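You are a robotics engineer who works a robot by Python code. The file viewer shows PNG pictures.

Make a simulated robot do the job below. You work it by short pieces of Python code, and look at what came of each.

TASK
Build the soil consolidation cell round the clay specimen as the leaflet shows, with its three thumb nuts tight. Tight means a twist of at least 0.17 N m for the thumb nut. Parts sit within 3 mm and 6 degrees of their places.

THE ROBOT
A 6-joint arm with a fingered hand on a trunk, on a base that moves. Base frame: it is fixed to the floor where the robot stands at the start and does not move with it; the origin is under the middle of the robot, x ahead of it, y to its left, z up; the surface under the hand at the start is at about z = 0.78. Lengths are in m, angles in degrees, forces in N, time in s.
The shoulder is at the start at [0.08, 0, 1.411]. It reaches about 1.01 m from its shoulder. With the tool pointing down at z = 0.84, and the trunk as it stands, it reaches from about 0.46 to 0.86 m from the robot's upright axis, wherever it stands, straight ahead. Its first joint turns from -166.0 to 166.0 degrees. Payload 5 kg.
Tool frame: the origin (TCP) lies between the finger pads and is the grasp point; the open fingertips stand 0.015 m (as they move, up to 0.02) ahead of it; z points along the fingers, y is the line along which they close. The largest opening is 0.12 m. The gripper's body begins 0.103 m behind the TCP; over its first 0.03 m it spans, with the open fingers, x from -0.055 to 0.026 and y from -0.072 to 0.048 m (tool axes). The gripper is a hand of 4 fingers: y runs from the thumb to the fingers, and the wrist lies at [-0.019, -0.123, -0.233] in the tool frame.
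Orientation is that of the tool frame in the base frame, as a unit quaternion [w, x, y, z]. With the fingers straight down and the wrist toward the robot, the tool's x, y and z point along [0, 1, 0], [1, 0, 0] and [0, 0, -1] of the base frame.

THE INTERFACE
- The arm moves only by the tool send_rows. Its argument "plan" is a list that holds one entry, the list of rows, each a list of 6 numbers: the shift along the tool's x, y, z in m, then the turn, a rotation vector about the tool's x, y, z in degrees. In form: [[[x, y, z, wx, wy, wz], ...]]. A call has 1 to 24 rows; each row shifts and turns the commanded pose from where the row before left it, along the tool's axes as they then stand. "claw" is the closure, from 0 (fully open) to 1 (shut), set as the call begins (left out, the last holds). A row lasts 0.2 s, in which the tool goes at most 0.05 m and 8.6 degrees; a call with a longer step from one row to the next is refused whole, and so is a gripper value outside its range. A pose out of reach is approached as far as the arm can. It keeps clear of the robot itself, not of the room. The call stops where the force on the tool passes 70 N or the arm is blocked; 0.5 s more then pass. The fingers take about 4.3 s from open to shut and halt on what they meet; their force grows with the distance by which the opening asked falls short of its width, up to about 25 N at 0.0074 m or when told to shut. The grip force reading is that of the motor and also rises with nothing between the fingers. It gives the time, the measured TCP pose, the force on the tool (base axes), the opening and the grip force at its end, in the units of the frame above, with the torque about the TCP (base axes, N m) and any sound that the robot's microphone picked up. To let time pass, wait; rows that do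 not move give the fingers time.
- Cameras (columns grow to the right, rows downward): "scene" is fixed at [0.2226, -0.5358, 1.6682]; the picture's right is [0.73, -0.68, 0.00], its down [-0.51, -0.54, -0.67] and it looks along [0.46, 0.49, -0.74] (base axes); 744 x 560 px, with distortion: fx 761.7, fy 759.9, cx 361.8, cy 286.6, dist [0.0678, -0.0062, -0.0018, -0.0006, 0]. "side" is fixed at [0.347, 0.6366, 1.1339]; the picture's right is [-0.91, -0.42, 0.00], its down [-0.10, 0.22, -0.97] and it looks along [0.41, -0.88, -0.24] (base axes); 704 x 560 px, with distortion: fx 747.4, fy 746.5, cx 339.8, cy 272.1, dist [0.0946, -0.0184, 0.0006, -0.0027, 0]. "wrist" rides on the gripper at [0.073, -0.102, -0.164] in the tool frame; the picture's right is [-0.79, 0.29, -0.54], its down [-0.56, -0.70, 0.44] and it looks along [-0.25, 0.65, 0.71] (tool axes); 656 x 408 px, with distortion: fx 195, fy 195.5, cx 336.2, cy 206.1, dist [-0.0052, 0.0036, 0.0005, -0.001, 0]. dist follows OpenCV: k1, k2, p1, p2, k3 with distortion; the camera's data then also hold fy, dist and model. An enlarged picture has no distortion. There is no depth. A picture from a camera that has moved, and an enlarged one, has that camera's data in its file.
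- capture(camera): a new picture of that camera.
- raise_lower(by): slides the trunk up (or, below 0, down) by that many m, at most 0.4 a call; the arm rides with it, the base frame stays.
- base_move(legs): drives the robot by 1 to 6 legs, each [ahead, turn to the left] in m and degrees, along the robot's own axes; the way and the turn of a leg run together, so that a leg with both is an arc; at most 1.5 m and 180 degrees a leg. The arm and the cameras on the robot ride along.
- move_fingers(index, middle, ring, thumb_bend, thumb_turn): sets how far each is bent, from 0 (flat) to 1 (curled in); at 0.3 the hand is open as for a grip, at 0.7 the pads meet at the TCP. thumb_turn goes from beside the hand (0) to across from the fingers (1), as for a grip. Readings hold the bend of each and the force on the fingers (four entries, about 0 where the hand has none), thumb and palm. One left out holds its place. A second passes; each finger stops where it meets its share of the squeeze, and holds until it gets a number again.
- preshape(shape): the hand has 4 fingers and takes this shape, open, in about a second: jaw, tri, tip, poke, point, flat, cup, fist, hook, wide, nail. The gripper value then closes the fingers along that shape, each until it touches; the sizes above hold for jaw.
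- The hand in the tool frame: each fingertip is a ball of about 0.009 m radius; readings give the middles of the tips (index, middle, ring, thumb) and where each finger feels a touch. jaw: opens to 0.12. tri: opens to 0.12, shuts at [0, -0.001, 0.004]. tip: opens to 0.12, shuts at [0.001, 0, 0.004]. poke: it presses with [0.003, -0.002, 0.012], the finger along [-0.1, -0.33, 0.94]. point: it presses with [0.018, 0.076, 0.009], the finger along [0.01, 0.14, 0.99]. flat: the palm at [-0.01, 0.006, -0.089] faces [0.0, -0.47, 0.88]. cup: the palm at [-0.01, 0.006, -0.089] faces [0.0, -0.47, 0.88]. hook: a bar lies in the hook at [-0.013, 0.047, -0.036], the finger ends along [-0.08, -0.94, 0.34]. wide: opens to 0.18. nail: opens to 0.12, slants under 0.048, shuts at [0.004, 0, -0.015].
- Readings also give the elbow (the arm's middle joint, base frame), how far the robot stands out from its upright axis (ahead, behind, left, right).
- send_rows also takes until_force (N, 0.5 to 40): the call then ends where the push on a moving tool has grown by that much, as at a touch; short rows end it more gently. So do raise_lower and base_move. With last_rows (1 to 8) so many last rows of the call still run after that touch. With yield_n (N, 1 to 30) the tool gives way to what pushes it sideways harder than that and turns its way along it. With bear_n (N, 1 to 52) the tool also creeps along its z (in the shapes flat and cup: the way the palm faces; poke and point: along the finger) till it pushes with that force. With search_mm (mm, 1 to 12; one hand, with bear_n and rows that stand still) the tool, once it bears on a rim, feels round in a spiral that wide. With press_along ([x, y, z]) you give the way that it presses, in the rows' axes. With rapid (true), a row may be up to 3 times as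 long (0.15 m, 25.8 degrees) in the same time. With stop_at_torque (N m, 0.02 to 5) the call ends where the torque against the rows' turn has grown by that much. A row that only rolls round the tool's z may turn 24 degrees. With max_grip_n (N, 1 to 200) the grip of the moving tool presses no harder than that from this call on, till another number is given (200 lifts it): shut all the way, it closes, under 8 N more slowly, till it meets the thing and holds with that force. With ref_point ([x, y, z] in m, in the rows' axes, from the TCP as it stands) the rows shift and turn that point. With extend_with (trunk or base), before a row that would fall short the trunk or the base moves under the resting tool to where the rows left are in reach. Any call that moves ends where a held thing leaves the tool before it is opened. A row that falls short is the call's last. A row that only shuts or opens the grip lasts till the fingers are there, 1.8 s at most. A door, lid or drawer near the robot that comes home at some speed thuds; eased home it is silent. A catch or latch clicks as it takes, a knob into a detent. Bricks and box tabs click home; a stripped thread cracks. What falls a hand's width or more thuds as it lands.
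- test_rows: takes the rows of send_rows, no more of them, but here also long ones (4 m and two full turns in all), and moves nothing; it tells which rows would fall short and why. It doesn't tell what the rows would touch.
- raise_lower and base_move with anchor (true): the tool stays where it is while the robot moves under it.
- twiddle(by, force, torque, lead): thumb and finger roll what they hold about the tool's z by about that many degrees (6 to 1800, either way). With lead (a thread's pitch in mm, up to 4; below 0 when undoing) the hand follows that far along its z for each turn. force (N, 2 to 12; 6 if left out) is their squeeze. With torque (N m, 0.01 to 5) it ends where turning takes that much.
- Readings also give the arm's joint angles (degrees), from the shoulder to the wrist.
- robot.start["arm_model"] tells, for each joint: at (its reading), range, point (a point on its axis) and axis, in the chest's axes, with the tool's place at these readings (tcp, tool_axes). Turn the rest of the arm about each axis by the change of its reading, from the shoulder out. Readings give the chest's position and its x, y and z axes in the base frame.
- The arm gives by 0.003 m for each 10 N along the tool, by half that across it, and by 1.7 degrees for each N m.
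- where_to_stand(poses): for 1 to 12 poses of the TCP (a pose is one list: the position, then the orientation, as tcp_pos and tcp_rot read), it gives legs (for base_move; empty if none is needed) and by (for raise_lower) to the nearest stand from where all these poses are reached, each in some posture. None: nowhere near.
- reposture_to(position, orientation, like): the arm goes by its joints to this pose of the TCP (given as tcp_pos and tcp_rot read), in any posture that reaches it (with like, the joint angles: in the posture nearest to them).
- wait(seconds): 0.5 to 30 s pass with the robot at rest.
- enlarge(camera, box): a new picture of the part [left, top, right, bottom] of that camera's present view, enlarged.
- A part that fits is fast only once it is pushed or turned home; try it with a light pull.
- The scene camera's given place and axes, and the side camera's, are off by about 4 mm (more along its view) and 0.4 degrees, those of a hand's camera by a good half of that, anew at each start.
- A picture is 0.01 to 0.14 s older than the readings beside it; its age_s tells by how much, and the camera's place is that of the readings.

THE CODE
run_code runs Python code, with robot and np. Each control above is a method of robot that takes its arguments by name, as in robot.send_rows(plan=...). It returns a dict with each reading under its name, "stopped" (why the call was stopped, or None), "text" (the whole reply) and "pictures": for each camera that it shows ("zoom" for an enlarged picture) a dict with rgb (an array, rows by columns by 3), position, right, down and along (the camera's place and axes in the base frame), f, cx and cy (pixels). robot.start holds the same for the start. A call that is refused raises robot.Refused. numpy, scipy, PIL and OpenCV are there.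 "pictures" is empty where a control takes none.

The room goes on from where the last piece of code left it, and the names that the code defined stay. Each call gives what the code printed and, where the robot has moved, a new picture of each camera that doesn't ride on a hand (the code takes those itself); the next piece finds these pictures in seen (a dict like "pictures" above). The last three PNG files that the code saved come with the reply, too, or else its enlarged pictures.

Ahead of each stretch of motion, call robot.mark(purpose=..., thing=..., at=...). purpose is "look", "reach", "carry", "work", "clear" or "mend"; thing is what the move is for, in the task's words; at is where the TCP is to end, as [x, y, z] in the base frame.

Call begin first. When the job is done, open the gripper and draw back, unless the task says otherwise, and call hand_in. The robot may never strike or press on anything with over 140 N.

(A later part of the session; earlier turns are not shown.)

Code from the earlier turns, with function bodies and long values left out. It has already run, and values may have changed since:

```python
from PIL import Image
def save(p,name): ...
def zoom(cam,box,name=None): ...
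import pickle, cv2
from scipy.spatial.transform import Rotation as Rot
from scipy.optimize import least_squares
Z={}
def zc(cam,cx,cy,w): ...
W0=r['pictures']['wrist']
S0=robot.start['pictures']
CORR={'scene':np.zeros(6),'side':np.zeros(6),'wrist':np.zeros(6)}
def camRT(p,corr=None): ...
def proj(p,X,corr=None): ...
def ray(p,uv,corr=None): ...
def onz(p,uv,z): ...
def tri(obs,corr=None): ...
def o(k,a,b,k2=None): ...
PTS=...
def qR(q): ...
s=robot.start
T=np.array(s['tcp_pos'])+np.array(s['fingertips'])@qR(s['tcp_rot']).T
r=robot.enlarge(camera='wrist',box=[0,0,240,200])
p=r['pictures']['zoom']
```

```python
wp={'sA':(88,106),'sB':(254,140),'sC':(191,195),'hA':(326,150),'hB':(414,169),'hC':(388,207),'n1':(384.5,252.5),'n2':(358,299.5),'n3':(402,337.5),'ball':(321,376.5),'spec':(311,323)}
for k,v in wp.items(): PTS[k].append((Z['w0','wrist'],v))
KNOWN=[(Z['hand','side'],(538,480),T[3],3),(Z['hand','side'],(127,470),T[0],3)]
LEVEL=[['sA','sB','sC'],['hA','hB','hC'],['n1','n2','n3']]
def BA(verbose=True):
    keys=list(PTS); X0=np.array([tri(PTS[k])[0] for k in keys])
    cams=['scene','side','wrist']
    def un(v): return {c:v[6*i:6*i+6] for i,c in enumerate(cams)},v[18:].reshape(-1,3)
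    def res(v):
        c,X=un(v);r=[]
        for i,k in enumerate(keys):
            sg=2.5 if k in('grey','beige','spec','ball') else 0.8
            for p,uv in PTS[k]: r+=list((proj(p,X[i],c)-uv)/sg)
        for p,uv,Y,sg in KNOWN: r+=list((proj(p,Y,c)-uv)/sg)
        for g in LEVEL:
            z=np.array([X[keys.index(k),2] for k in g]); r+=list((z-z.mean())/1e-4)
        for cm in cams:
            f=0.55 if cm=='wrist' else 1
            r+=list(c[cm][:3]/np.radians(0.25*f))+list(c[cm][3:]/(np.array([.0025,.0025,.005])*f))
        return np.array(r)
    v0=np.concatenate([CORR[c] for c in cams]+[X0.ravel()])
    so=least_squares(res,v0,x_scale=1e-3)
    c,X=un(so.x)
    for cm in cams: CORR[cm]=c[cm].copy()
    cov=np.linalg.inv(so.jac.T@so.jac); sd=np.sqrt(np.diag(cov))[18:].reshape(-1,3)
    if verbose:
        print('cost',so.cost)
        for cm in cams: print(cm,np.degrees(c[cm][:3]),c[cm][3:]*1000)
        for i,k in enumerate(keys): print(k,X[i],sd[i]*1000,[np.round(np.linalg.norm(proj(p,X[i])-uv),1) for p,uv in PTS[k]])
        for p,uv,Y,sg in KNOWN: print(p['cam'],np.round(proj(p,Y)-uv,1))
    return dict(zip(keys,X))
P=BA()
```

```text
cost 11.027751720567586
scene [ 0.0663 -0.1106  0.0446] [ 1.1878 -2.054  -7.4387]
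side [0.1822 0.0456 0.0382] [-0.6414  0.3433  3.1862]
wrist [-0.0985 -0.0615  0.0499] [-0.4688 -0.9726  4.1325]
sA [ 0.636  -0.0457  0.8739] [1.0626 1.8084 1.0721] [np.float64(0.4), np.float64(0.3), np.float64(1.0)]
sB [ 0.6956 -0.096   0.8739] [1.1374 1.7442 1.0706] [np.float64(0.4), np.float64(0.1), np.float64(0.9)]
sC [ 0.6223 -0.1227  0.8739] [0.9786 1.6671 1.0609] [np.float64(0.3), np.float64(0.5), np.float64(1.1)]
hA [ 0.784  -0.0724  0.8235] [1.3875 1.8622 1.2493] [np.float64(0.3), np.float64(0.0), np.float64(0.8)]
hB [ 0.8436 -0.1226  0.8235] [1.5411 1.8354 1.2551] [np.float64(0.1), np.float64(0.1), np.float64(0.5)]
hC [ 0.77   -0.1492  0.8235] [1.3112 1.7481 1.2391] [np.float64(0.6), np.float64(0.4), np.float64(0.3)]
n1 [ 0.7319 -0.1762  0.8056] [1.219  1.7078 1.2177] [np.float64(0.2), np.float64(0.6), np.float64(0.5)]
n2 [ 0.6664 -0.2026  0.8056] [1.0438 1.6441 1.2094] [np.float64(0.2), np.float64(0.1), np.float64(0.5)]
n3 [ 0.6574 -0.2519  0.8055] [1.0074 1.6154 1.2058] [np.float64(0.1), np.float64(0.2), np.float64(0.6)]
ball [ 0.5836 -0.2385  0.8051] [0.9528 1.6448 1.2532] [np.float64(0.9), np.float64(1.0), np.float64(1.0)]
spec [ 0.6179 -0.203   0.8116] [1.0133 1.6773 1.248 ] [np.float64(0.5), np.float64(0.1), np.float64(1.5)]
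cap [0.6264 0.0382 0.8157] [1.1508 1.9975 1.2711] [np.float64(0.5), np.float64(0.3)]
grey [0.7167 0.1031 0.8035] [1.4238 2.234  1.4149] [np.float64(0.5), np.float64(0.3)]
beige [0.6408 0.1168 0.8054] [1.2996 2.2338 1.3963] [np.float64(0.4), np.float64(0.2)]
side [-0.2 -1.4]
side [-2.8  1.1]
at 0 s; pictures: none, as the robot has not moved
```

```python
from scipy.ndimage import map_coordinates, gaussian_filter
def circ(c,th): return np.stack([c[0]+c[3]*np.cos(th),c[1]+c[3]*np.sin(th),np.full_like(th,c[2])],-1)
def arc(p,c,which,n=90):
    C=camRT(p)[1]; a=np.arctan2(C[1]-c[1],C[0]-c[0])
    lo,hi={'all':(-180,180),'near':(-70,70),'far':(110,250)}.get(which,which) if isinstance(which,str) else which
    return a+np.radians(np.linspace(lo,hi,n))
def edges(p,U,N,k):
    if 'sm' not in p: p['sm']=np.stack([gaussian_filter(np.sqrt(p['rgb'][...,i].astype(float)+4),0.9) for i in range(3)])
    s=np.arange(-k-1,k+1.01,0.25)
    Q=U[:,None,:]+s[None,:,None]*N[:,None,:]
    I=np.stack([map_coordinates(p['sm'][i],[Q[...,1],Q[...,0]],order=1,mode='nearest') for i in range(3)],-1)
    g=np.linalg.norm(I[:,8:]-I[:,:-8],axis=-1); ss=s[4:-4]
    j=g.argmax(1); ok=(j>0)&(j<len(ss)-1)&(g.max(1)>0.15)
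    H,W=p['rgb'].shape[:2]; ok&=(U[:,0]>3)&(U[:,0]<W-4)&(U[:,1]>3)&(U[:,1]<H-6)
    return U+ss[j][:,None]*N,ok
def fitc(c0,views,free=(0,1,2,3),ks=(8,4,2.5),vb=True,name=''):
    c=np.array(c0,float);free=list(free)
    for k in ks:
        D=[]
        for p,w in views:
            th=arc(p,c,w);U=proj(p,circ(c,th));Tt=proj(p,circ(c,th+1e-3))-U
            N=np.stack([Tt[:,1],-Tt[:,0]],-1);N/=np.linalg.norm(N,axis=1)[:,None]
            E,ok=edges(p,U,N,k);D.append((p,th[ok],E[ok],N[ok]))
        def res(v):
            cc=c.copy();cc[free]=v
            return np.concatenate([((proj(p,circ(cc,th))-E)*N).sum(1) for p,th,E,N in D])
        so=least_squares(res,c[free],loss='cauchy',f_scale=max(0.5,k/5),x_scale=1e-3);c[free]=so.x
    r=res(so.x)
    if vb: print(name,np.round(c*1000,2),'n',len(r),'med',np.round(np.median(abs(r)),2))
    return c
def draw(p,cs,name=None,pts=(),gain=1):
    im=np.ascontiguousarray((255*(p['rgb']/255.)**(1/gain)).astype(np.uint8))
    th=np.linspace(0,2*np.pi,100)
    for c in cs:
        for u in proj(p,circ(c,th)):
            if abs(u).max()<1e4: cv2.circle(im,(int(round(u[0]*8)),int(round(u[1]*8))),5,(255,0,255),-1,cv2.LINE_AA,3)
    for X in pts:
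        u=proj(p,X);cv2.drawMarker(im,(int(round(u[0])),int(round(u[1]))),(255,255,0),cv2.MARKER_CROSS,9)
    if name: Image.fromarray(im).save(name)
    return im
def V(k,w='all'): return [(Z[k,'scene'],w),(Z[k,'side'],w)]
G={}
G['spec_top']=fitc([*P['spec'],.027],V('spec'),name='spec top',ks=(4,3,2))
G['spec_in']=fitc([*P['spec'],.025],V('spec'),name='spec in',ks=(4,3,2))
G['spec_bot']=fitc([*G['spec_top'][:2],.7916,G['spec_top'][3]],V('spec','near'),free=[2],name='spec bot')
for k,r in (('grey',.026),('beige',.0247)):
    G[k+'_bot']=fitc([*P[k][:2],.7916,r],V(k,(-85,85)),name=k+' bot')
    G[k+'_top']=fitc([*P[k],r-.0007],V(k),name=k+' top')
G['n1']=fitc([*P['n1'],.012],[(Z['nut1','scene'],'all'),(Z['base','side'],'all')],name='n1')
G['n2']=fitc([*P['n2'],.012],V('spec'),name='n2')
G['n3']=fitc([*P['n3'],.012],V('spec'),name='n3')
G['n3b']=fitc([*G['n3'][:2],.7916,.012],[(Z['spec','scene'],'near')],free=[2],name='n3 bot')
G['cap_hole']=fitc([*P['cap'],.005],V('cap'),name='cap hole')
G['cap_boss']=fitc([*P['cap'],.011],V('cap'),name='cap boss')
G['cap_bot']=fitc([*P['cap'][:2],.7916,.026],V('cap',(-85,85)),name='cap bot')
G['cap_top']=fitc([*P['cap'][:2],.8036,.026],V('cap'),name='cap top')
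draw(Z['spec','scene'],[G[k] for k in('spec_top','spec_in','spec_bot','n2','n3','n3b')],'a.png')
draw(Z['cap','side'],[G[k] for k in G if 'cap' in k or 'beige' in k],'b.png',gain=1.5)
draw(Z['grey','side'],[G[k] for k in G if 'grey' in k or 'beige' in k],'c.png')
```

```text
spec top [ 617.96 -202.82  811.72   27.03] n 180 med 0.24
spec in [ 617.93 -202.82  811.75   24.95] n 180 med 0.23
spec bot [ 617.96 -202.82  791.7    27.03] n 126 med 0.28
grey bot [716.46 103.44 792.53  27.07] n 174 med 0.24
grey top [716.52 103.38 803.69  26.22] n 163 med 0.29
beige bot [640.55 117.04 792.51  24.75] n 180 med 0.25
beige top [640.59 116.97 804.89  24.71] n 175 med 0.47
n1 [ 731.81 -176.02  805.59   12.34] n 166 med 0.23
n2 [ 666.2  -202.54  805.67   12.35] n 128 med 0.17
n3 [ 657.37 -251.74  805.61   12.33] n 159 med 0.23
n3 bot [ 657.37 -251.74  794.89   12.  ] n 82 med 0.24
cap hole [626.33  38.25 815.78   5.89] n 180 med 0.25
cap boss [626.34  38.29 815.79  12.08] n 132 med 0.21
cap bot [626.7   39.42 790.7   25.55] n 122 med 0.83
cap top [626.34  38.3  803.8   28.  ] n 160 med 0.29
at 0 s; pictures: a.png, b.png, c.png
```

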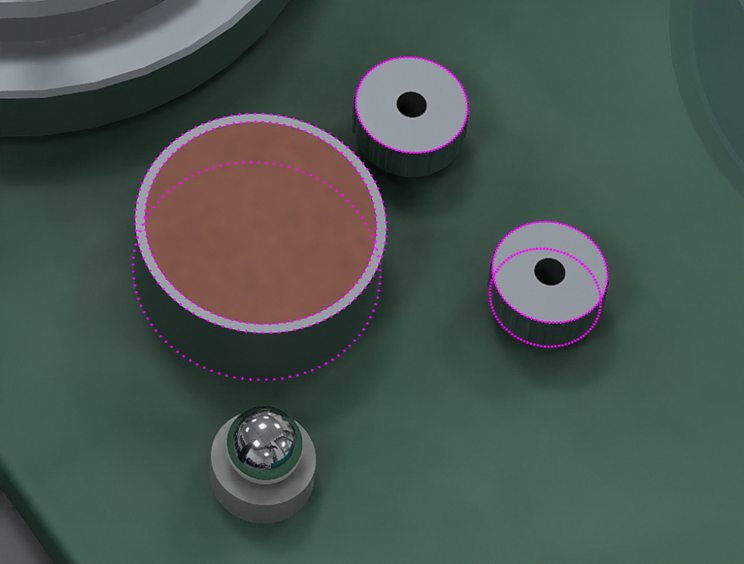

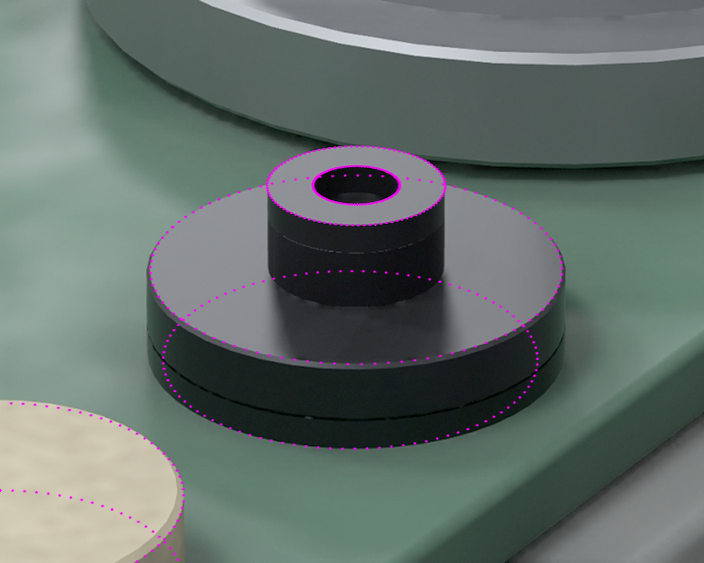

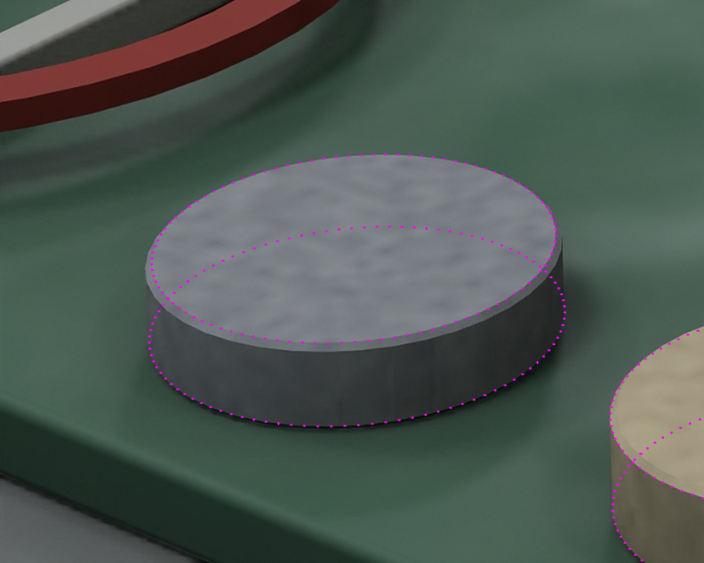

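```python
B=(P['sA']+P['sB']+P['sC'])/3; H=(P['hA']+P['hB']+P['hC'])/3
print(B,H)
for k in 'ABC':
    d=P['s'+k]-B;e=P['h'+k]-H
    print(k,np.linalg.norm(d),np.degrees(np.arctan2(d[1],d[0])),np.linalg.norm(e),np.degrees(np.arctan2(e[1],e[0])))
def axc(xy,obs):
    # circle about a vertical axis through picked pixels
    def res(v): return [np.linalg.norm(onz(p,uv,v[0])[:2]-xy)-v[1] for p,uv in obs]
    v=least_squares(res,[.82,.05]).x; return [*xy,*v]
bs,bc=Z['base','side'],Z['base','scene']
def f2(name,xy,obs,views,free=(0,1,2,3)):
    G[name]=fitc(axc(np.array(xy[:2]),obs),views,name=name,ks=(3,2,2),free=free)
f2('rim_o',B,[(bs,(223,255)),(bs,(484,255)),(bs,(365,298)),(bc,(254,250)),(bc,(494,250))],V('base',(-100,100)))
f2('rim_i',B,[(bs,(232,253)),(bs,(475,253)),(bs,(365,207)),(bc,(374,158)),(bc,(263,248)),(bc,(485,248))],V('base',(90,270)))
f2('floor',B,[(bs,(365,221)),(bc,(374,168)),(bc,(267,250)),(bc,(481,250))],V('base','far'),free=(2,3))
f2('step_top',B,[(bs,(107,265)),(bs,(600,265)),(bs,(354,358)),(bc,(374,443)),(bc,(149,255)),(bc,(600,255))],V('base',(-100,100)))
f2('step_ch',B,[(bs,(96,275)),(bs,(610,275)),(bs,(354,374)),(bc,(374,457))],V('base',(-80,80)))
f2('led_top',B,[(bs,(354,437)),(bc,(374,522)),(bc,(374,61)),(bc,(92,290))],V('base',(-80,80)))
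f2('led_ch',B,[(bs,(354,445)),(bc,(374,528)),(bs,(38,325)),(bs,(669,325))],V('base',(-80,80)))
for k,uv in (('sA',(342,333)),('sB',(199,221)),('sC',(518.5,232))):
    C,d=ray(bs,uv); t=np.dot(P[k][:2]-C[:2],d[:2])/np.dot(d[:2],d[:2]); print(k,'foot',C+t*d)
def zat(p,uv,xy,off=0):
    C,d=ray(p,uv); n=np.linalg.norm(d[:2]); t=(np.dot(np.array(xy[:2])-C[:2],d[:2])/n-off)/n; return C+t*d
print('thread end',zat(bs,(343,177),P['sA'],.003),'step foot',zat(bs,(354,413),B,G['step_ch'][3]),'base foot',zat(bs,(354,511),B,G['led_ch'][3]))
cs,cc=Z['collar','side'],Z['collar','scene']
f2('col_o',H,[(cc,(236,245)),(cc,(526,255)),(cs,(178,218)),(cs,(505,212)),(cs,(345,161))],V('collar'))
f2('col_ch',H,[(cc,(258,245)),(cc,(504,255)),(cs,(203,218)),(cs,(479,212)),(cs,(345,170))],V('collar'))
f2('col_i',H,[(cc,(263,245)),(cc,(499,255)),(cs,(209,220)),(cs,(473,216)),(cs,(345,177))],V('collar',(90,270)))
f2('col_b',H,[(cs,(345,432)),(cs,(184,378)),(cs,(507,370))],V('collar',(-85,85)))
print('col inner step',zat(cs,(345,200),H,-G['col_i'][3]),'lug bottom',zat(cs,(295,359),P['hA'],.009))
G['lugA']=fitc([*P['hA'],.009],V('collar'),name='lugA',ks=(4,2));G['holeA']=fitc([*P['hA'],.0034],V('collar'),name='holeA',ks=(4,2))
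ss,sc=Z['seal','side'],Z['seal','scene']
X=tri([(sc,(371,259)),(ss,(351,258))])[0]
f2('seal_o',X,[(sc,(107,262)),(sc,(636,262)),(sc,(370,74)),(sc,(370,454)),(ss,(68,300)),(ss,(633,237)),(ss,(300,380))],V('seal'))
f2('seal_i',G['seal_o'],[(sc,(137,262)),(sc,(604,262)),(sc,(370,95)),(sc,(370,429)),(ss,(102,295)),(ss,(602,237)),(ss,(300,366))],V('seal'))
print('seal bottom',zat(ss,(340,396),G['seal_o'],G['seal_o'][3]))
for a,b in (((104,162),(227,420)),((318,66),(36,347)),((407,503),(661,219)),((629,393),(476,160))): print('bar',tri([(sc,a),(ss,b)]))
draw(bs,[G[k] for k in('rim_o','rim_i','floor','step_top','step_ch','led_top','led_ch')],'a.png')
draw(ss,[G[k] for k in('seal_o','seal_i')],'b.png')
draw(Z['wall','side'],[],'c.png',gain=1.3)
```

```text
[ 0.6513 -0.0881  0.8739] [ 0.7992 -0.1147  0.8235]
A 0.045079696446442996 109.79819067380855 0.04497098819146589 109.7643887157977
B 0.044959840984728154 -10.064781173594417 0.04508603321662537 -10.050218034396309
C 0.045113100906840016 -130.0015660981437 0.0451547435225264 -130.26921440021246
rim_o [651.27 -88.01 826.83  31.02] n 163 med 0.24
rim_i [651.27 -88.04 826.84  28.7 ] n 171 med 0.23
floor [651.31 -88.13 823.72  27.56] n 173 med 0.25
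step_top [651.29 -87.98 823.94  58.51] n 175 med 0.25
step_ch [651.31 -87.94 821.45  61.08] n 172 med 0.25
led_top [651.31 -87.97 812.    73.85] n 177 med 0.25
led_ch [651.32 -87.97 810.71  75.03] n 179 med 0.24
sA foot [ 0.636  -0.0457  0.824 ]
sB foot [ 0.6955 -0.096   0.8239]
sC foot [ 0.6222 -0.1227  0.8236]
thread end [ 0.6349 -0.0429  0.8624] step foot [ 0.6271 -0.032   0.8118] base foot [ 0.6216 -0.0192  0.7948]
col_o [ 799.17 -114.61  823.57   31.05] n 159 med 0.23
col_ch [ 799.17 -114.61  823.61   26.21] n 178 med 0.24
col_i [ 799.19 -114.61  822.5    25.21] n 180 med 0.23
col_b [ 799.21 -114.61  791.59   31.02] n 166 med 0.24
col inner step [ 0.8115 -0.1367  0.8175] lug bottom [ 0.7795 -0.0646  0.815 ]
lugA [783.91 -72.29 823.59  10.08] n 140 med 0.22
holeA [783.92 -72.29 823.62   3.56] n 179 med 0.26
seal_o [835.26  41.56 804.11  69.92] n 180 med 0.25
seal_i [835.29  41.58 804.11  61.65] n 177 med 0.25
seal bottom [0.7952 0.0992 0.8   ]
bar (array([0.8112, 0.1195, 0.7994]), [np.float64(0.00037953342883133707), np.float64(0.00037953342883133794)])
bar (array([0.8804, 0.1073, 0.7987]), [np.float64(0.00020252934554034957), np.float64(0.00020252934554025546)])
bar (array([ 0.785 , -0.0231,  0.7987]), [np.float64(0.00037706636359795373), np.float64(0.0003770663635983276)])
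bar (array([ 0.8539, -0.0357,  0.7989]), [np.float64(0.0005770139984784295), np.float64(0.0005770139984784017)])
at 0 s; pictures: a.png, b.png, c.png
```

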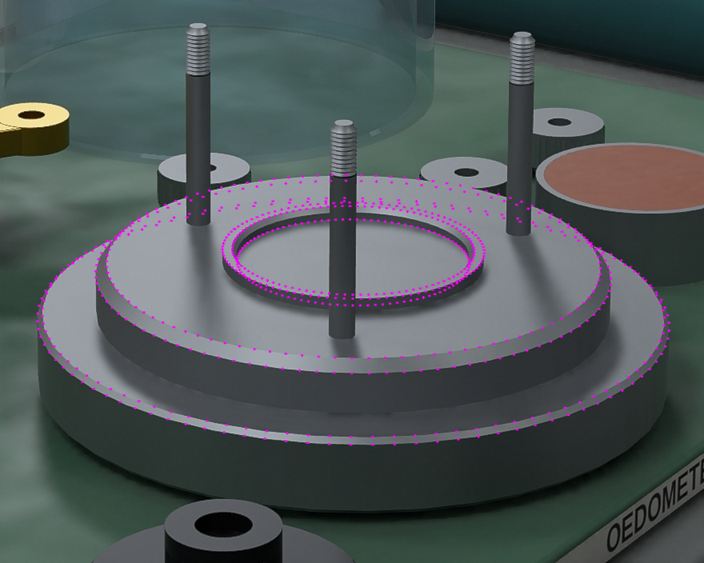

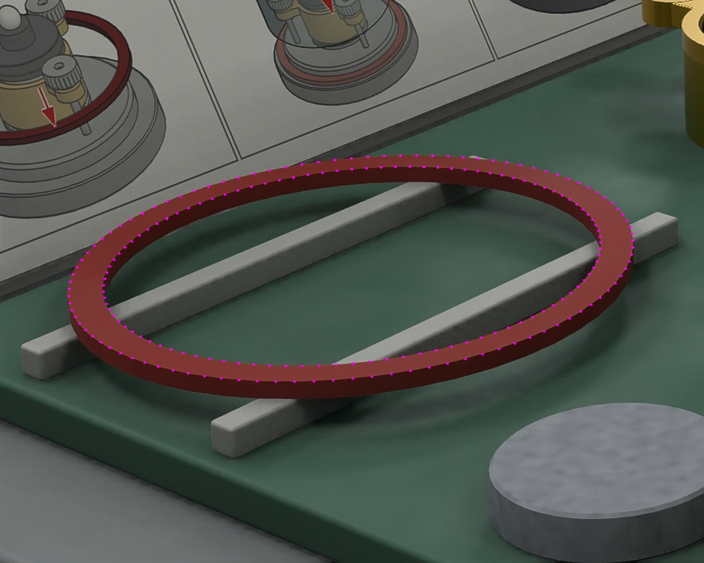

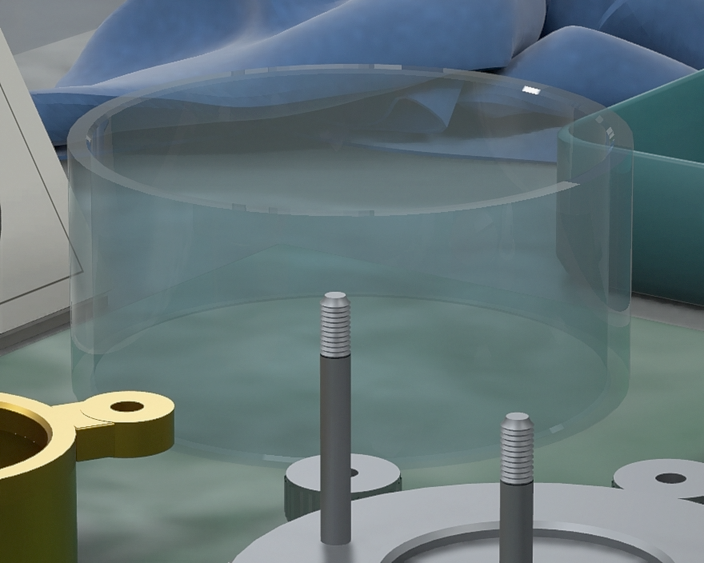

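```python
ws,wc=Z['wall','side'],Z['wall','scene']
X=tri([(wc,(381,226)),(ws,(351,135))])[0]
f2('wall_o',X,[(wc,(123,200)),(wc,(640,260)),(wc,(345,21)),(wc,(420,444)),(ws,(69,142)),(ws,(634,140)),(ws,(350,216)),(ws,(350,65))],V('wall'))
G['wall_o']=fitc(G['wall_o'],V('wall'),ks=(5,3,2))
f2('wall_i',G['wall_o'],[(wc,(140,200)),(wc,(621,260)),(wc,(345,38)),(wc,(420,429)),(ws,(88,142)),(ws,(350,209))],V('wall'))
print('wall bottom',zat(ws,(270,466),G['wall_o'],.067))
sp,spc=Z['spec','side'],Z['spec','scene']
f2('stand',P['ball'],[(sp,(480,295)),(sp,(605,295)),(sp,(545,316)),(spc,(211,460)),(spc,(316,460)),(spc,(263,505))],V('spec',(-100,100)))
for p,w in ((sp,91),(spc,76)): print('ball d',w/p['f']*np.dot(P['ball']-camRT(p)[1],p['along']))
draw(wc,[G['wall_o'],G['wall_i']],'a.png')
R0=np.array([[0,1,0],[1,0,0],[0,0,-1.]]).T
def Ry(yaw,pitch=0,roll=0): return Rot.from_euler('z',yaw,degrees=True).as_matrix()@R0@Rot.from_euler('xy',[pitch,roll],degrees=True).as_matrix()
def Rq(R): q=Rot.from_matrix(R).as_quat(); return [q[3],q[0],q[1],q[2]]
AM=robot.start['arm_model']
def fk(q,chest=np.array([.0015,-.0005,1.4104])):
    R=np.eye(3);t=np.zeros(3);pts=[]
    for i in range(7):
        a=np.array(AM['axis'][i]);p=np.array(AM['point'][i]);pts.append(R@p+t+chest)
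        Ri=Rot.from_rotvec(a*np.radians(q[i]-AM['at'][i])).as_matrix()
        t=t+R@(p-Ri@p);R=R@Ri
    return R@np.array(AM['tcp'])+t+chest,R@np.array(AM['tool_axes']).T,np.array(pts)
def ik(X,R,q0=None,chest=np.array([.0015,-.0005,1.4104])):
    idx=[0,1,3,4,5,6];q0=np.array(AM['at'] if q0 is None else q0,float);rg=np.array(AM['range'])[idx]
    def res(v):
        q=q0.copy();q[idx]=v;x,r,_=fk(q,chest)
        return np.r_[(x-X)*1000,np.degrees(Rot.from_matrix(r@R.T).as_rotvec())*3]
    so=least_squares(res,np.clip(q0[idx],rg[:,0]+.1,rg[:,1]-.1),bounds=(rg[:,0],rg[:,1]));q=q0.copy();q[idx]=so.x
    return q,np.sqrt(2*so.cost)
for nm,X in dict(base=[.651,-.088,.84],basehi=[.651,-.088,.98],grey=[.7165,.103,.805],beige=[.64,.117,.805],collar=[.8,-.115,.815],seal=[.835,.0416,.805],wall=[*G['wall_o'][:2],.84],spec=[.618,-.203,.806]).items():
    print(nm,[(y,round(ik(np.array(X),Ry(y))[1])) for y in range(-90,121,15)])
```

```text
wall_o [ 775.7  -272.94  851.59   66.99] n 172 med 0.23
 [ 775.69 -272.94  851.59   66.98] n 172 med 0.25
wall_i [ 775.74 -272.66  826.73   64.33] n 33 med 0.51
wall bottom [ 0.7634 -0.2043  0.7929]
stand [ 583.46 -238.42  799.75   11.07] n 180 med 0.24
ball d 0.01627217217180573
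ball d 0.01591383595222192
base [(-90, 0), (-75, 0), (-60, 0), (-45, 0), (-30, 0), (-15, 0), (0, 0), (15, 0), (30, 0), (45, 0), (60, 0), (75, 0), (90, 0), (105, 0), (120, 1)]
basehi [(-90, 2), (-75, 0), (-60, 0), (-45, 0), (-30, 0), (-15, 0), (0, 0), (15, 0), (30, 0), (45, 0), (60, 0), (75, 0), (90, 16), (105, 35), (120, 27)]
grey [(-90, 2), (-75, 0), (-60, 0), (-45, 0), (-30, 0), (-15, 0), (0, 0), (15, 0), (30, 0), (45, 0), (60, 0), (75, 0), (90, 1), (105, 17), (120, 30)]
beige [(-90, 0), (-75, 0), (-60, 0), (-45, 0), (-30, 0), (-15, 0), (0, 0), (15, 0), (30, 0), (45, 0), (60, 0), (75, 0), (90, 0), (105, 0), (120, 0)]
collar [(-90, 22), (-75, 6), (-60, 0), (-45, 0), (-30, 0), (-15, 0), (0, 0), (15, 0), (30, 0), (45, 12), (60, 29), (75, 45), (90, 60), (105, 73), (120, 83)]
seal [(-90, 53), (-75, 37), (-60, 21), (-45, 6), (-30, 0), (-15, 0), (0, 0), (15, 0), (30, 3), (45, 18), (60, 33), (75, 50), (90, 65), (105, 79), (120, 92)]
wall [(-90, 11), (-75, 0), (-60, 0), (-45, 0), (-30, 0), (-15, 0), (0, 0), (15, 0), (30, 12), (45, 29), (60, 45), (75, 60), (90, 74), (105, 85), (120, 94)]
spec [(-90, 0), (-75, 0), (-60, 0), (-45, 0), (-30, 0), (-15, 0), (0, 0), (15, 0), (30, 0), (45, 0), (60, 0), (75, 0), (90, 0), (105, 7), (120, 15)]
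at 0 s; pictures: a.png
```

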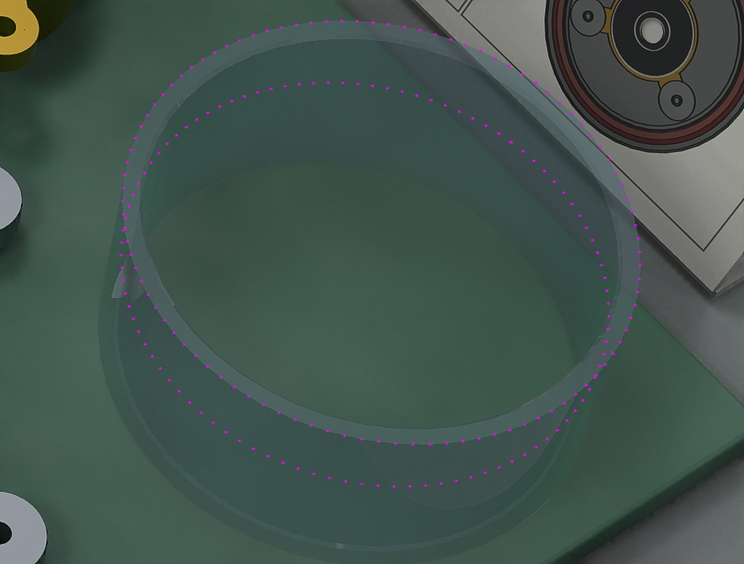

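```python
G['wall_i']=fitc([*G['wall_o'][:3],.0622],V('wall'),ks=(5,3,2))
for c in ('scene','side'): S0[c]['cam']=c
for nm,a,b in (('leaf bottom +y',(421,222),(47,414)),('leaf bottom -y',(601,393),(300,318)),('leaf top -y',(741,215),(216,139)),('mat corner',(236,293),(294,518)),('mat corner2',(420,538),(519,349))):
    print(nm,tri([(S0['scene'],a),(S0['side'],b)]))
print(onz(S0['scene'],(513,57),1.0), onz(S0['scene'],(601,393),.782))
print(robot.start['text'])
import inspect
print([m for m in dir(robot) if not m.startswith('_')])
```

```text
[ 774.77 -273.41  851.6    61.61] n 145 med 0.4
leaf bottom +y (array([0.9469, 0.0838, 0.7826]), [np.float64(0.002072707994265449), np.float64(0.0020727079942655987)])
leaf bottom -y (array([ 0.8686, -0.3315,  0.7839]), [np.float64(0.005491305556670883), np.float64(0.005491305556670682)])
leaf top -y (array([ 1.0178, -0.3535,  1.0445]), [np.float64(7.206986317028808e-05), np.float64(7.206986317059113e-05)])
mat corner (array([0.6112, 0.1594, 0.791 ]), [np.float64(0.0020389874260655656), np.float64(0.002038987426065352)])
mat corner2 (array([ 0.5315, -0.3068,  0.7935]), [np.float64(0.005512628700676898), np.float64(0.005512628700676924)])
[1.1547 0.098  1.    ] [ 0.8766 -0.3292  0.782 ]
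clock: 0.0
tcp_pos: [0.5227, -0.4862, 1.0293]
tcp_rot: [0.0, 0.707, 0.707, 0.0]
wrist_force: [-0.4, -0.1, 0.4]
ft_torque: [0.0, 0.0, 0.01]
opening: 0.1196
gripper_force: 0.1
shape: jaw
bend: [0.3, 0.3, 0.3, 0.3, 0.97]
finger forces: [0.1, 0.0, 0.0, 0.0, 0.0, 0.1]
fingertips: [[0.008, 0.0682, 0.0039], [-0.0138, 0.0685, 0.0052], [-0.0357, 0.0687, -0.0002], [-0.0004, -0.0688, 0.0015]]
joint angles: [57.7, 39.3, 0.0, 81.7, 30.9, -97.9, -47.0]
elbow: [0.2345, -0.2425, 1.1196]
trunk travel left (down, up): [-0.69, 0.15]
robot x, y, heading: [-0.0016, 0.0025, -0.1]
stands out: [0.615, 0.296, 0.338, 0.562]
chest position: [0.0015, -0.0005, 1.4104]
chest axes: [[1.0, 0.0, -0.0001], [0.0, 1.0, 0.0002], [0.0001, -0.0002, 1.0]]
['Refused', 'start']
at 0 s; pictures: none, as the robot has not moved
```

```python
LOG=[]
class St: pass
st=St(); st.p=np.array(robot.start['tcp_pos']); st.R=qR(robot.start['tcp_rot']); st.r=robot.start
def note(r,vb=True):
    st.r=r; LOG.append({k:v for k,v in r.items() if k!='pictures'})
    if vb: print(r['text'])
    return r
def tips(r=None):
    r=r or st.r
    return np.array(r['tcp_pos'])+np.array(r['fingertips'])@qR(r['tcp_rot']).T
robot.mark(purpose='reach',thing='grey porous stone',at=[.7165,.1034,.811])
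r=note(robot.preshape(shape='tip'))
def zz(cam,X,w=110):
    u=proj(S0[cam],X); p=zc(cam,u[0],u[1],w); p['cam']=cam; return p
p=zc('side',565,110,170);p['cam']='side';draw(p,[],'a.png',pts=tips())
```

```text
clock: 0.9
tcp_pos: [0.5226, -0.4863, 1.0294]
tcp_rot: [0.0, 0.707, 0.707, 0.0]
wrist_force: [-0.4, 0.7, -0.1]
ft_torque: [0.0, -0.01, -0.01]
opening: 0.1157
gripper_force: 0.1
shape: tip
bend: [0.32, 0.9, 0.94, 0.3, 0.97]
finger forces: [0.1, 0.0, 0.0, 0.1, 0.1, 0.1]
fingertips: [[-0.0001, 0.0642, 0.0051], [-0.0119, -0.004, -0.0493], [-0.0335, -0.0087, -0.0634], [0.0005, -0.0707, 0.0018]]
joint angles: [57.7, 39.3, 0.0, 81.8, 30.9, -97.8, -47.0]
elbow: [0.2345, -0.2425, 1.1196]
trunk travel left (down, up): [-0.69, 0.15]
robot x, y, heading: [-0.0016, 0.0025, -0.1]
stands out: [0.599, 0.296, 0.338, 0.562]
chest position: [0.0014, -0.0005, 1.4104]
chest axes: [[1.0, 0.0, 0.0], [0.0, 1.0, 0.0002], [0.0, -0.0002, 1.0]]
at 1 s; pictures: scene, side, a.png
```

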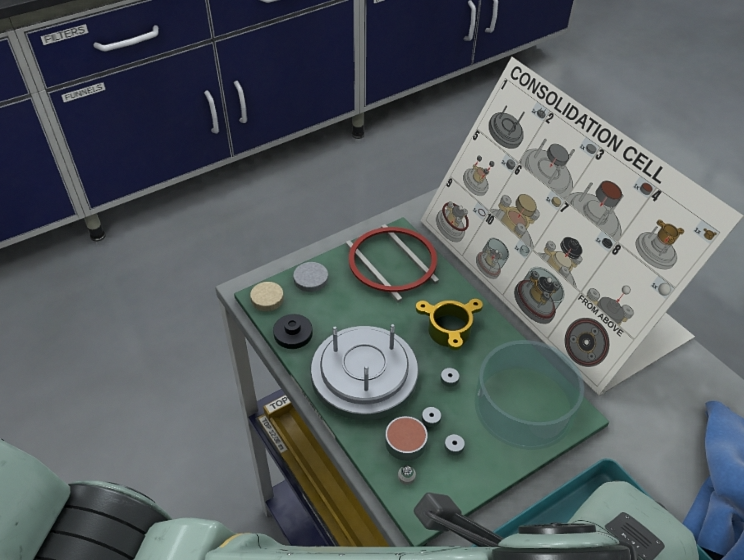

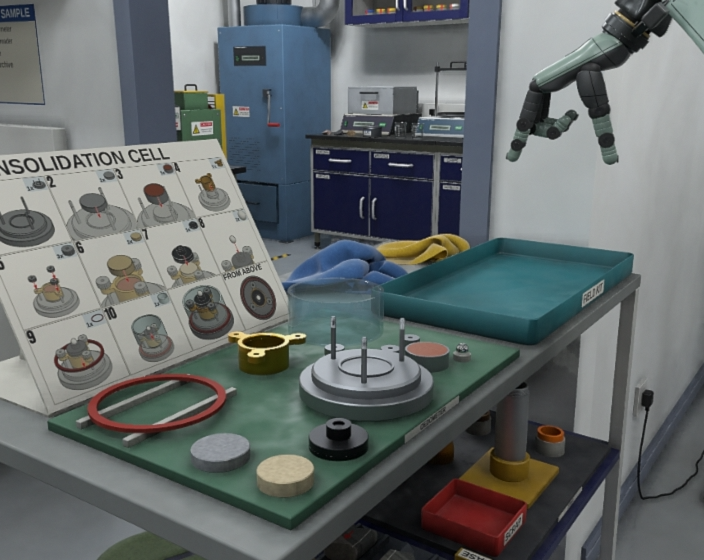

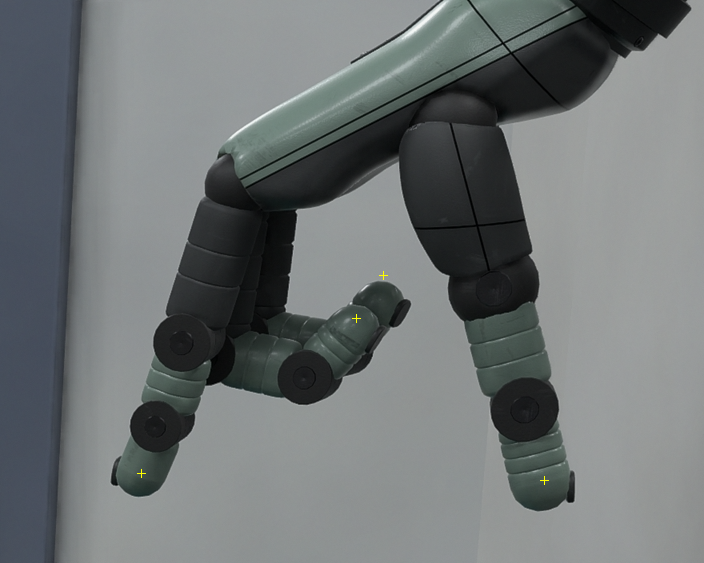

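```python
from scipy.spatial.transform import Slerp
def rows_from(poses,p=None,R=None):
    p=st.p.copy() if p is None else p; R=st.R.copy() if R is None else R; rows=[]
    for q,Q in poses:
        rows.append([float(v) for v in np.r_[R.T@(q-p),np.degrees(Rot.from_matrix(R.T@Q).as_rotvec())]]);p,R=q,Q
    return rows
def path(wps,R1=None,v=0.04,rad=0.04,n=None,turn=(0,1),ease=True):
    W=[st.p.copy()]+[np.array(w,float) for w in wps]; R1=st.R if R1 is None else R1
    pts=[W[0]]
    for i in range(1,len(W)-1):
        a,b,c=W[i-1],W[i],W[i+1]; rr=rad[i-1] if np.ndim(rad) else rad
        la,lc=np.linalg.norm(a-b),np.linalg.norm(c-b)
        A=b+(a-b)/la*min(rr,la*(1 if i==1 else .5));C=b+(c-b)/lc*min(rr,lc*(1 if i==len(W)-2 else .5))
        pts+=[(1-t)**2*A+2*t*(1-t)*b+t*t*C for t in np.linspace(0,1,15)]
    pts=np.array(pts+[W[-1]]); s=np.r_[0,np.cumsum(np.linalg.norm(np.diff(pts,axis=0),axis=1)+1e-9)]
    ang=np.degrees(Rot.from_matrix(st.R.T@R1).magnitude())
    def prof(n):
        i=np.arange(n); w=np.minimum(1,np.minimum((i+.6)/2.6,(n-i-.5)/3.)) if ease else np.ones(n); return w/w.sum()
    if n is None:
        n=1
        while prof(n).max()*s[-1]>v or prof(n).max()*ang/(turn[1]-turn[0])>8: n+=1
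    u=np.cumsum(prof(n)); sl=Slerp([0,1],Rot.from_matrix([st.R,R1]))
    return [(np.array([np.interp(t*s[-1],s,pts[:,k]) for k in range(3)]),sl(np.clip((t-turn[0])/(turn[1]-turn[0]),0,1)).as_matrix()) for t in u]
KEYS=['clock','tcp_pos','wrist_force','ft_torque','opening','gripper_force','finger forces','fingertips']
def brief(r):
    skip=('tcp_rot','shape','bend','elbow','trunk travel','robot x','stands out','chest axes')
    print('; '.join(l for l in r['text'].split('\n') if not l.startswith(skip)))
    print('  err mm',np.round((np.array(r['tcp_pos'])-st.p)*1000,2),'deg',np.round(np.degrees(Rot.from_matrix(qR(r['tcp_rot'])@st.R.T).as_rotvec()),2),'stopped',r['stopped'])
def send(poses,vb=True,**kw):
    assert len(poses)<=24,len(poses)
    r=robot.send_rows(plan=[rows_from(poses)],**kw); note(r,False)
    st.p,st.R=poses[-1][0].copy(),poses[-1][1].copy()
    if vb: brief(r)
    if r['stopped'] or 'bear_n' in kw or 'yield_n' in kw:
        st.p=np.array(r['tcp_pos']); st.R=qR(r['tcp_rot'])
    return r
def hold(n=1,**kw): return send([(st.p.copy(),st.R.copy())]*n,**kw)
def test(poses): print(robot.test_rows(plan=[rows_from(poses)])['text'])
r=robot.capture(camera='side'); print(r['text'])
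g=G['grey_top']
ps=path([[.69,.03,.95],[g[0],g[1],.90],[g[0],g[1],.84]],Ry(-40),v=.042,rad=.06,turn=(0,.9)); print(len(ps)); test(ps)
r=send(ps,claw=0.43); print(r['text'])
a=zz('side',tips()[[0,3]].mean(0),140);b=zz('scene',tips()[[0,3]].mean(0),124)
draw(a,[],'a.png',pts=tips());draw(b,[],'b.png',pts=tips())
```

```text
taken
20
every row is in reach
fingertips at the last pose, as now bent (base frame): [[0.765, 0.061, 0.835], [0.705, 0.096, 0.89], [0.688, 0.083, 0.903], [0.663, 0.147, 0.838]]
clock: 5.3; tcp_pos: [0.7151, 0.1026, 0.8406]; wrist_force: [-0.2, 0.1, -0.7]; ft_torque: [0.0, -0.01, -0.01]; opening: 0.0682; gripper_force: 0.1; finger forces: [0.0, 0.0, 0.1, 0.1, 0.0, 0.0]; fingertips: [[0.0015, 0.0428, 0.0052], [-0.0112, -0.0038, -0.0548], [-0.0331, -0.0077, -0.0643], [0.0001, -0.0439, 0.004]]; joint angles: [-17.5, 25.9, 0.0, 72.5, -31.3, -78.4, 58.3]; joints allow a turn about the tool's z of: [50.0, -130.0]; chest position: [0.0015, -0.0001, 1.4104]
  err mm [-1.42 -0.78  0.6 ] deg [-0.15  0.06  0.05] stopped None
clock: 5.3
tcp_pos: [0.7151, 0.1026, 0.8406]
tcp_rot: [0.001, 0.906, 0.423, -0.001]
wrist_force: [-0.2, 0.1, -0.7]
ft_torque: [0.0, -0.01, -0.01]
opening: 0.0682
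gripper_force: 0.1
shape: tip
bend: [0.47, 0.93, 0.95, 0.47, 1.0]
finger forces: [0.0, 0.0, 0.1, 0.1, 0.0, 0.0]
fingertips: [[0.0015, 0.0428, 0.0052], [-0.0112, -0.0038, -0.0548], [-0.0331, -0.0077, -0.0643], [0.0001, -0.0439, 0.004]]
joint angles: [-17.5, 25.9, 0.0, 72.5, -31.3, -78.4, 58.3]
elbow: [0.2812, 0.062, 1.0622]
joints allow a turn about the tool's z of: [50.0, -130.0]
trunk travel left (down, up): [-0.69, 0.15]
robot x, y, heading: [-0.0016, 0.0025, -0.1]
stands out: [0.776, 0.296, 0.338, 0.338]
chest position: [0.0015, -0.0001, 1.4104]
chest axes: [[1.0, 0.0, -0.0001], [0.0, 1.0, -0.0001], [0.0001, 0.0001, 1.0]]
at 5 s; pictures: scene, side, a.png, b.png
```

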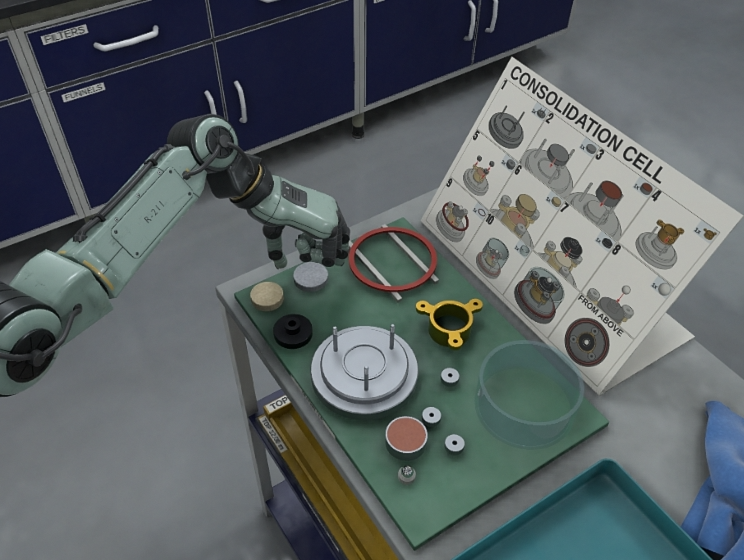

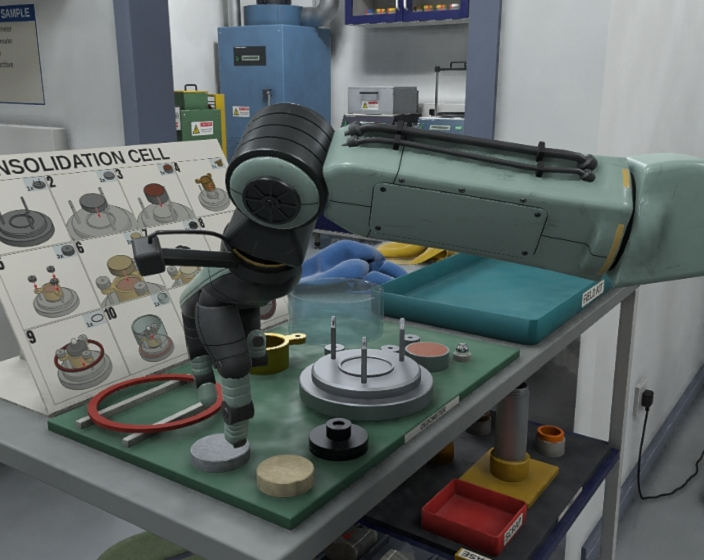

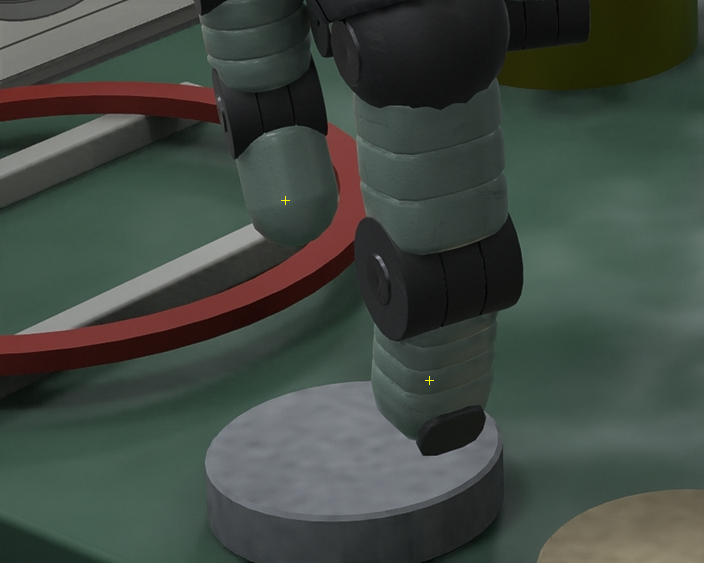

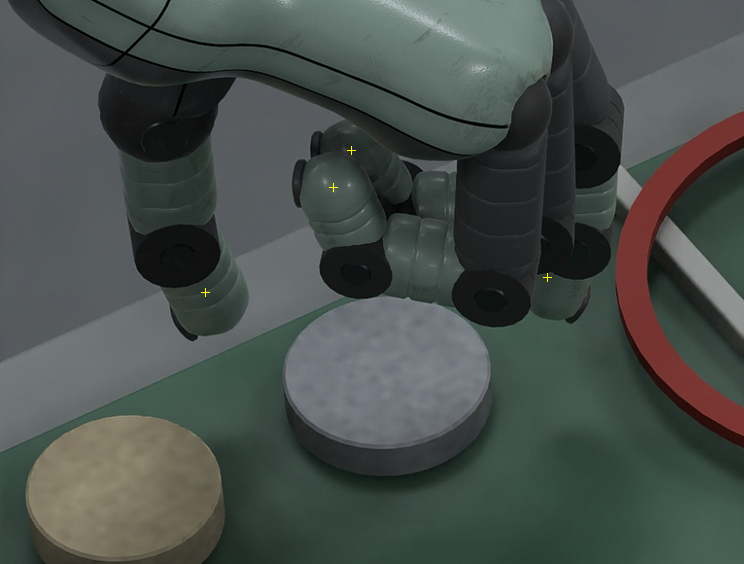

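```python
Z['h1','side'],Z['h1','scene']=a,b; T1=tips()
print(tri([(a,(432,384)),(b,(211,298))]),T1[3]); print(tri([(a,(291,200)),(b,(556,287))]),T1[0])
def wcap():
    p=robot.capture(camera='wrist')['pictures']['wrist'];p['cam']='wrist';return p
def wz(box):
    p=robot.enlarge(camera='wrist',box=[int(v) for v in box])['pictures']['zoom'];p['cam']='wrist';return p
W1=wcap(); draw(W1,[G['grey_top']],'a.png',pts=list(tips())+list(P.values()))
u=proj(W1,[g[0],g[1],.82]); p=wz([u[0]-80,u[1]-60,u[0]+80,u[1]+60]); Z['w1','wrist']=p; draw(p,[G['grey_top']],'b.png',pts=tips())
```

```text
(array([0.682 , 0.1293, 0.835 ]), [np.float64(3.6910087599323985e-05), np.float64(3.691008759923005e-05)]) [0.6815 0.1309 0.8366]
(array([0.7494, 0.0733, 0.8341]), [np.float64(0.0002033093290989202), np.float64(0.00020330932909868595)]) [0.7489 0.0763 0.8354]
at 5 s; pictures: a.png, b.png
```

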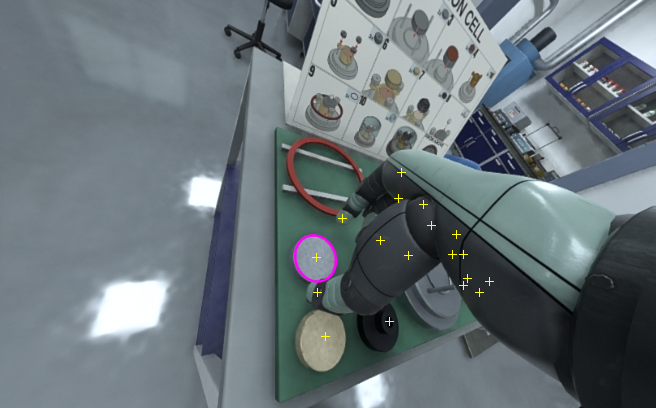

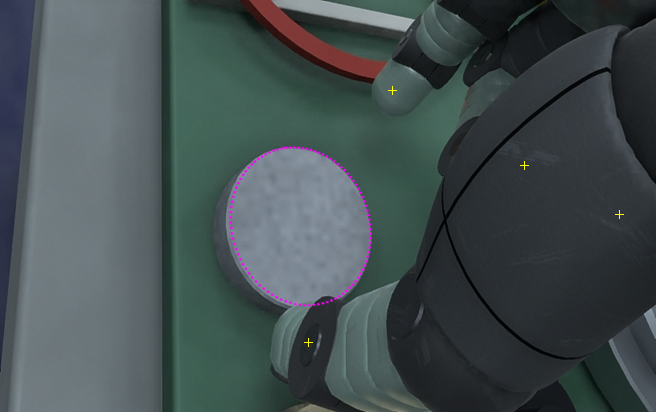

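```python
tgt=st.p+np.array([.7165,.1034,.8020])-np.array([.7157,.1013,.8345])
robot.mark(purpose='reach',thing='grey porous stone',at=tgt.tolist())
r=send(path([tgt+[0,0,.018],tgt],v=.008,rad=.008),until_force=3)
def look(X=None,w=124,cs=(),gain=1,pts=None):
    X=tips()[[0,3]].mean(0) if X is None else np.array(X[:3])
    a=zz('side',X,w*1.1);b=zz('scene',X,w)
    pts=tips()[[0,3]]+OFF if pts is None else pts
    draw(a,cs,'a.png',pts=pts,gain=gain);draw(b,cs,'b.png',pts=pts,gain=gain);return a,b
OFF=np.array([.0005,-.0022,-.0014])
a,b=look();print(tips()[[0,3]]+OFF)
```

```text
clock: 7.5; tcp_pos: [0.7162, 0.1044, 0.8066]; wrist_force: [0.6, 0.5, 2.0]; ft_torque: [-0.03, -0.03, -0.02]; opening: 0.0681; gripper_force: 0.1; finger forces: [1.4, 0.0, 0.0, 0.0, 0.1, 0.0]; fingertips: [[-0.0003, 0.0432, 0.0047], [-0.0112, -0.0038, -0.0548], [-0.0331, -0.0077, -0.0643], [0.0001, -0.0439, 0.004]]; touch: [[0.0042, 0.047, 0.015], -, -, -]; joint angles: [-17.7, 26.3, 0.0, 66.4, -32.2, -73.5, 61.7]; joints allow a turn about the tool's z of: [40.0, -120.0]; chest position: [0.0012, -0.0002, 1.4104]
  err mm [-1.12 -1.08 -0.9 ] deg [-0.26  0.01  0.05] stopped None
[[0.7496 0.0742 0.8006]
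 [0.6831 0.1304 0.8011]]
at 7 s; pictures: scene, side, a.png, b.png
```

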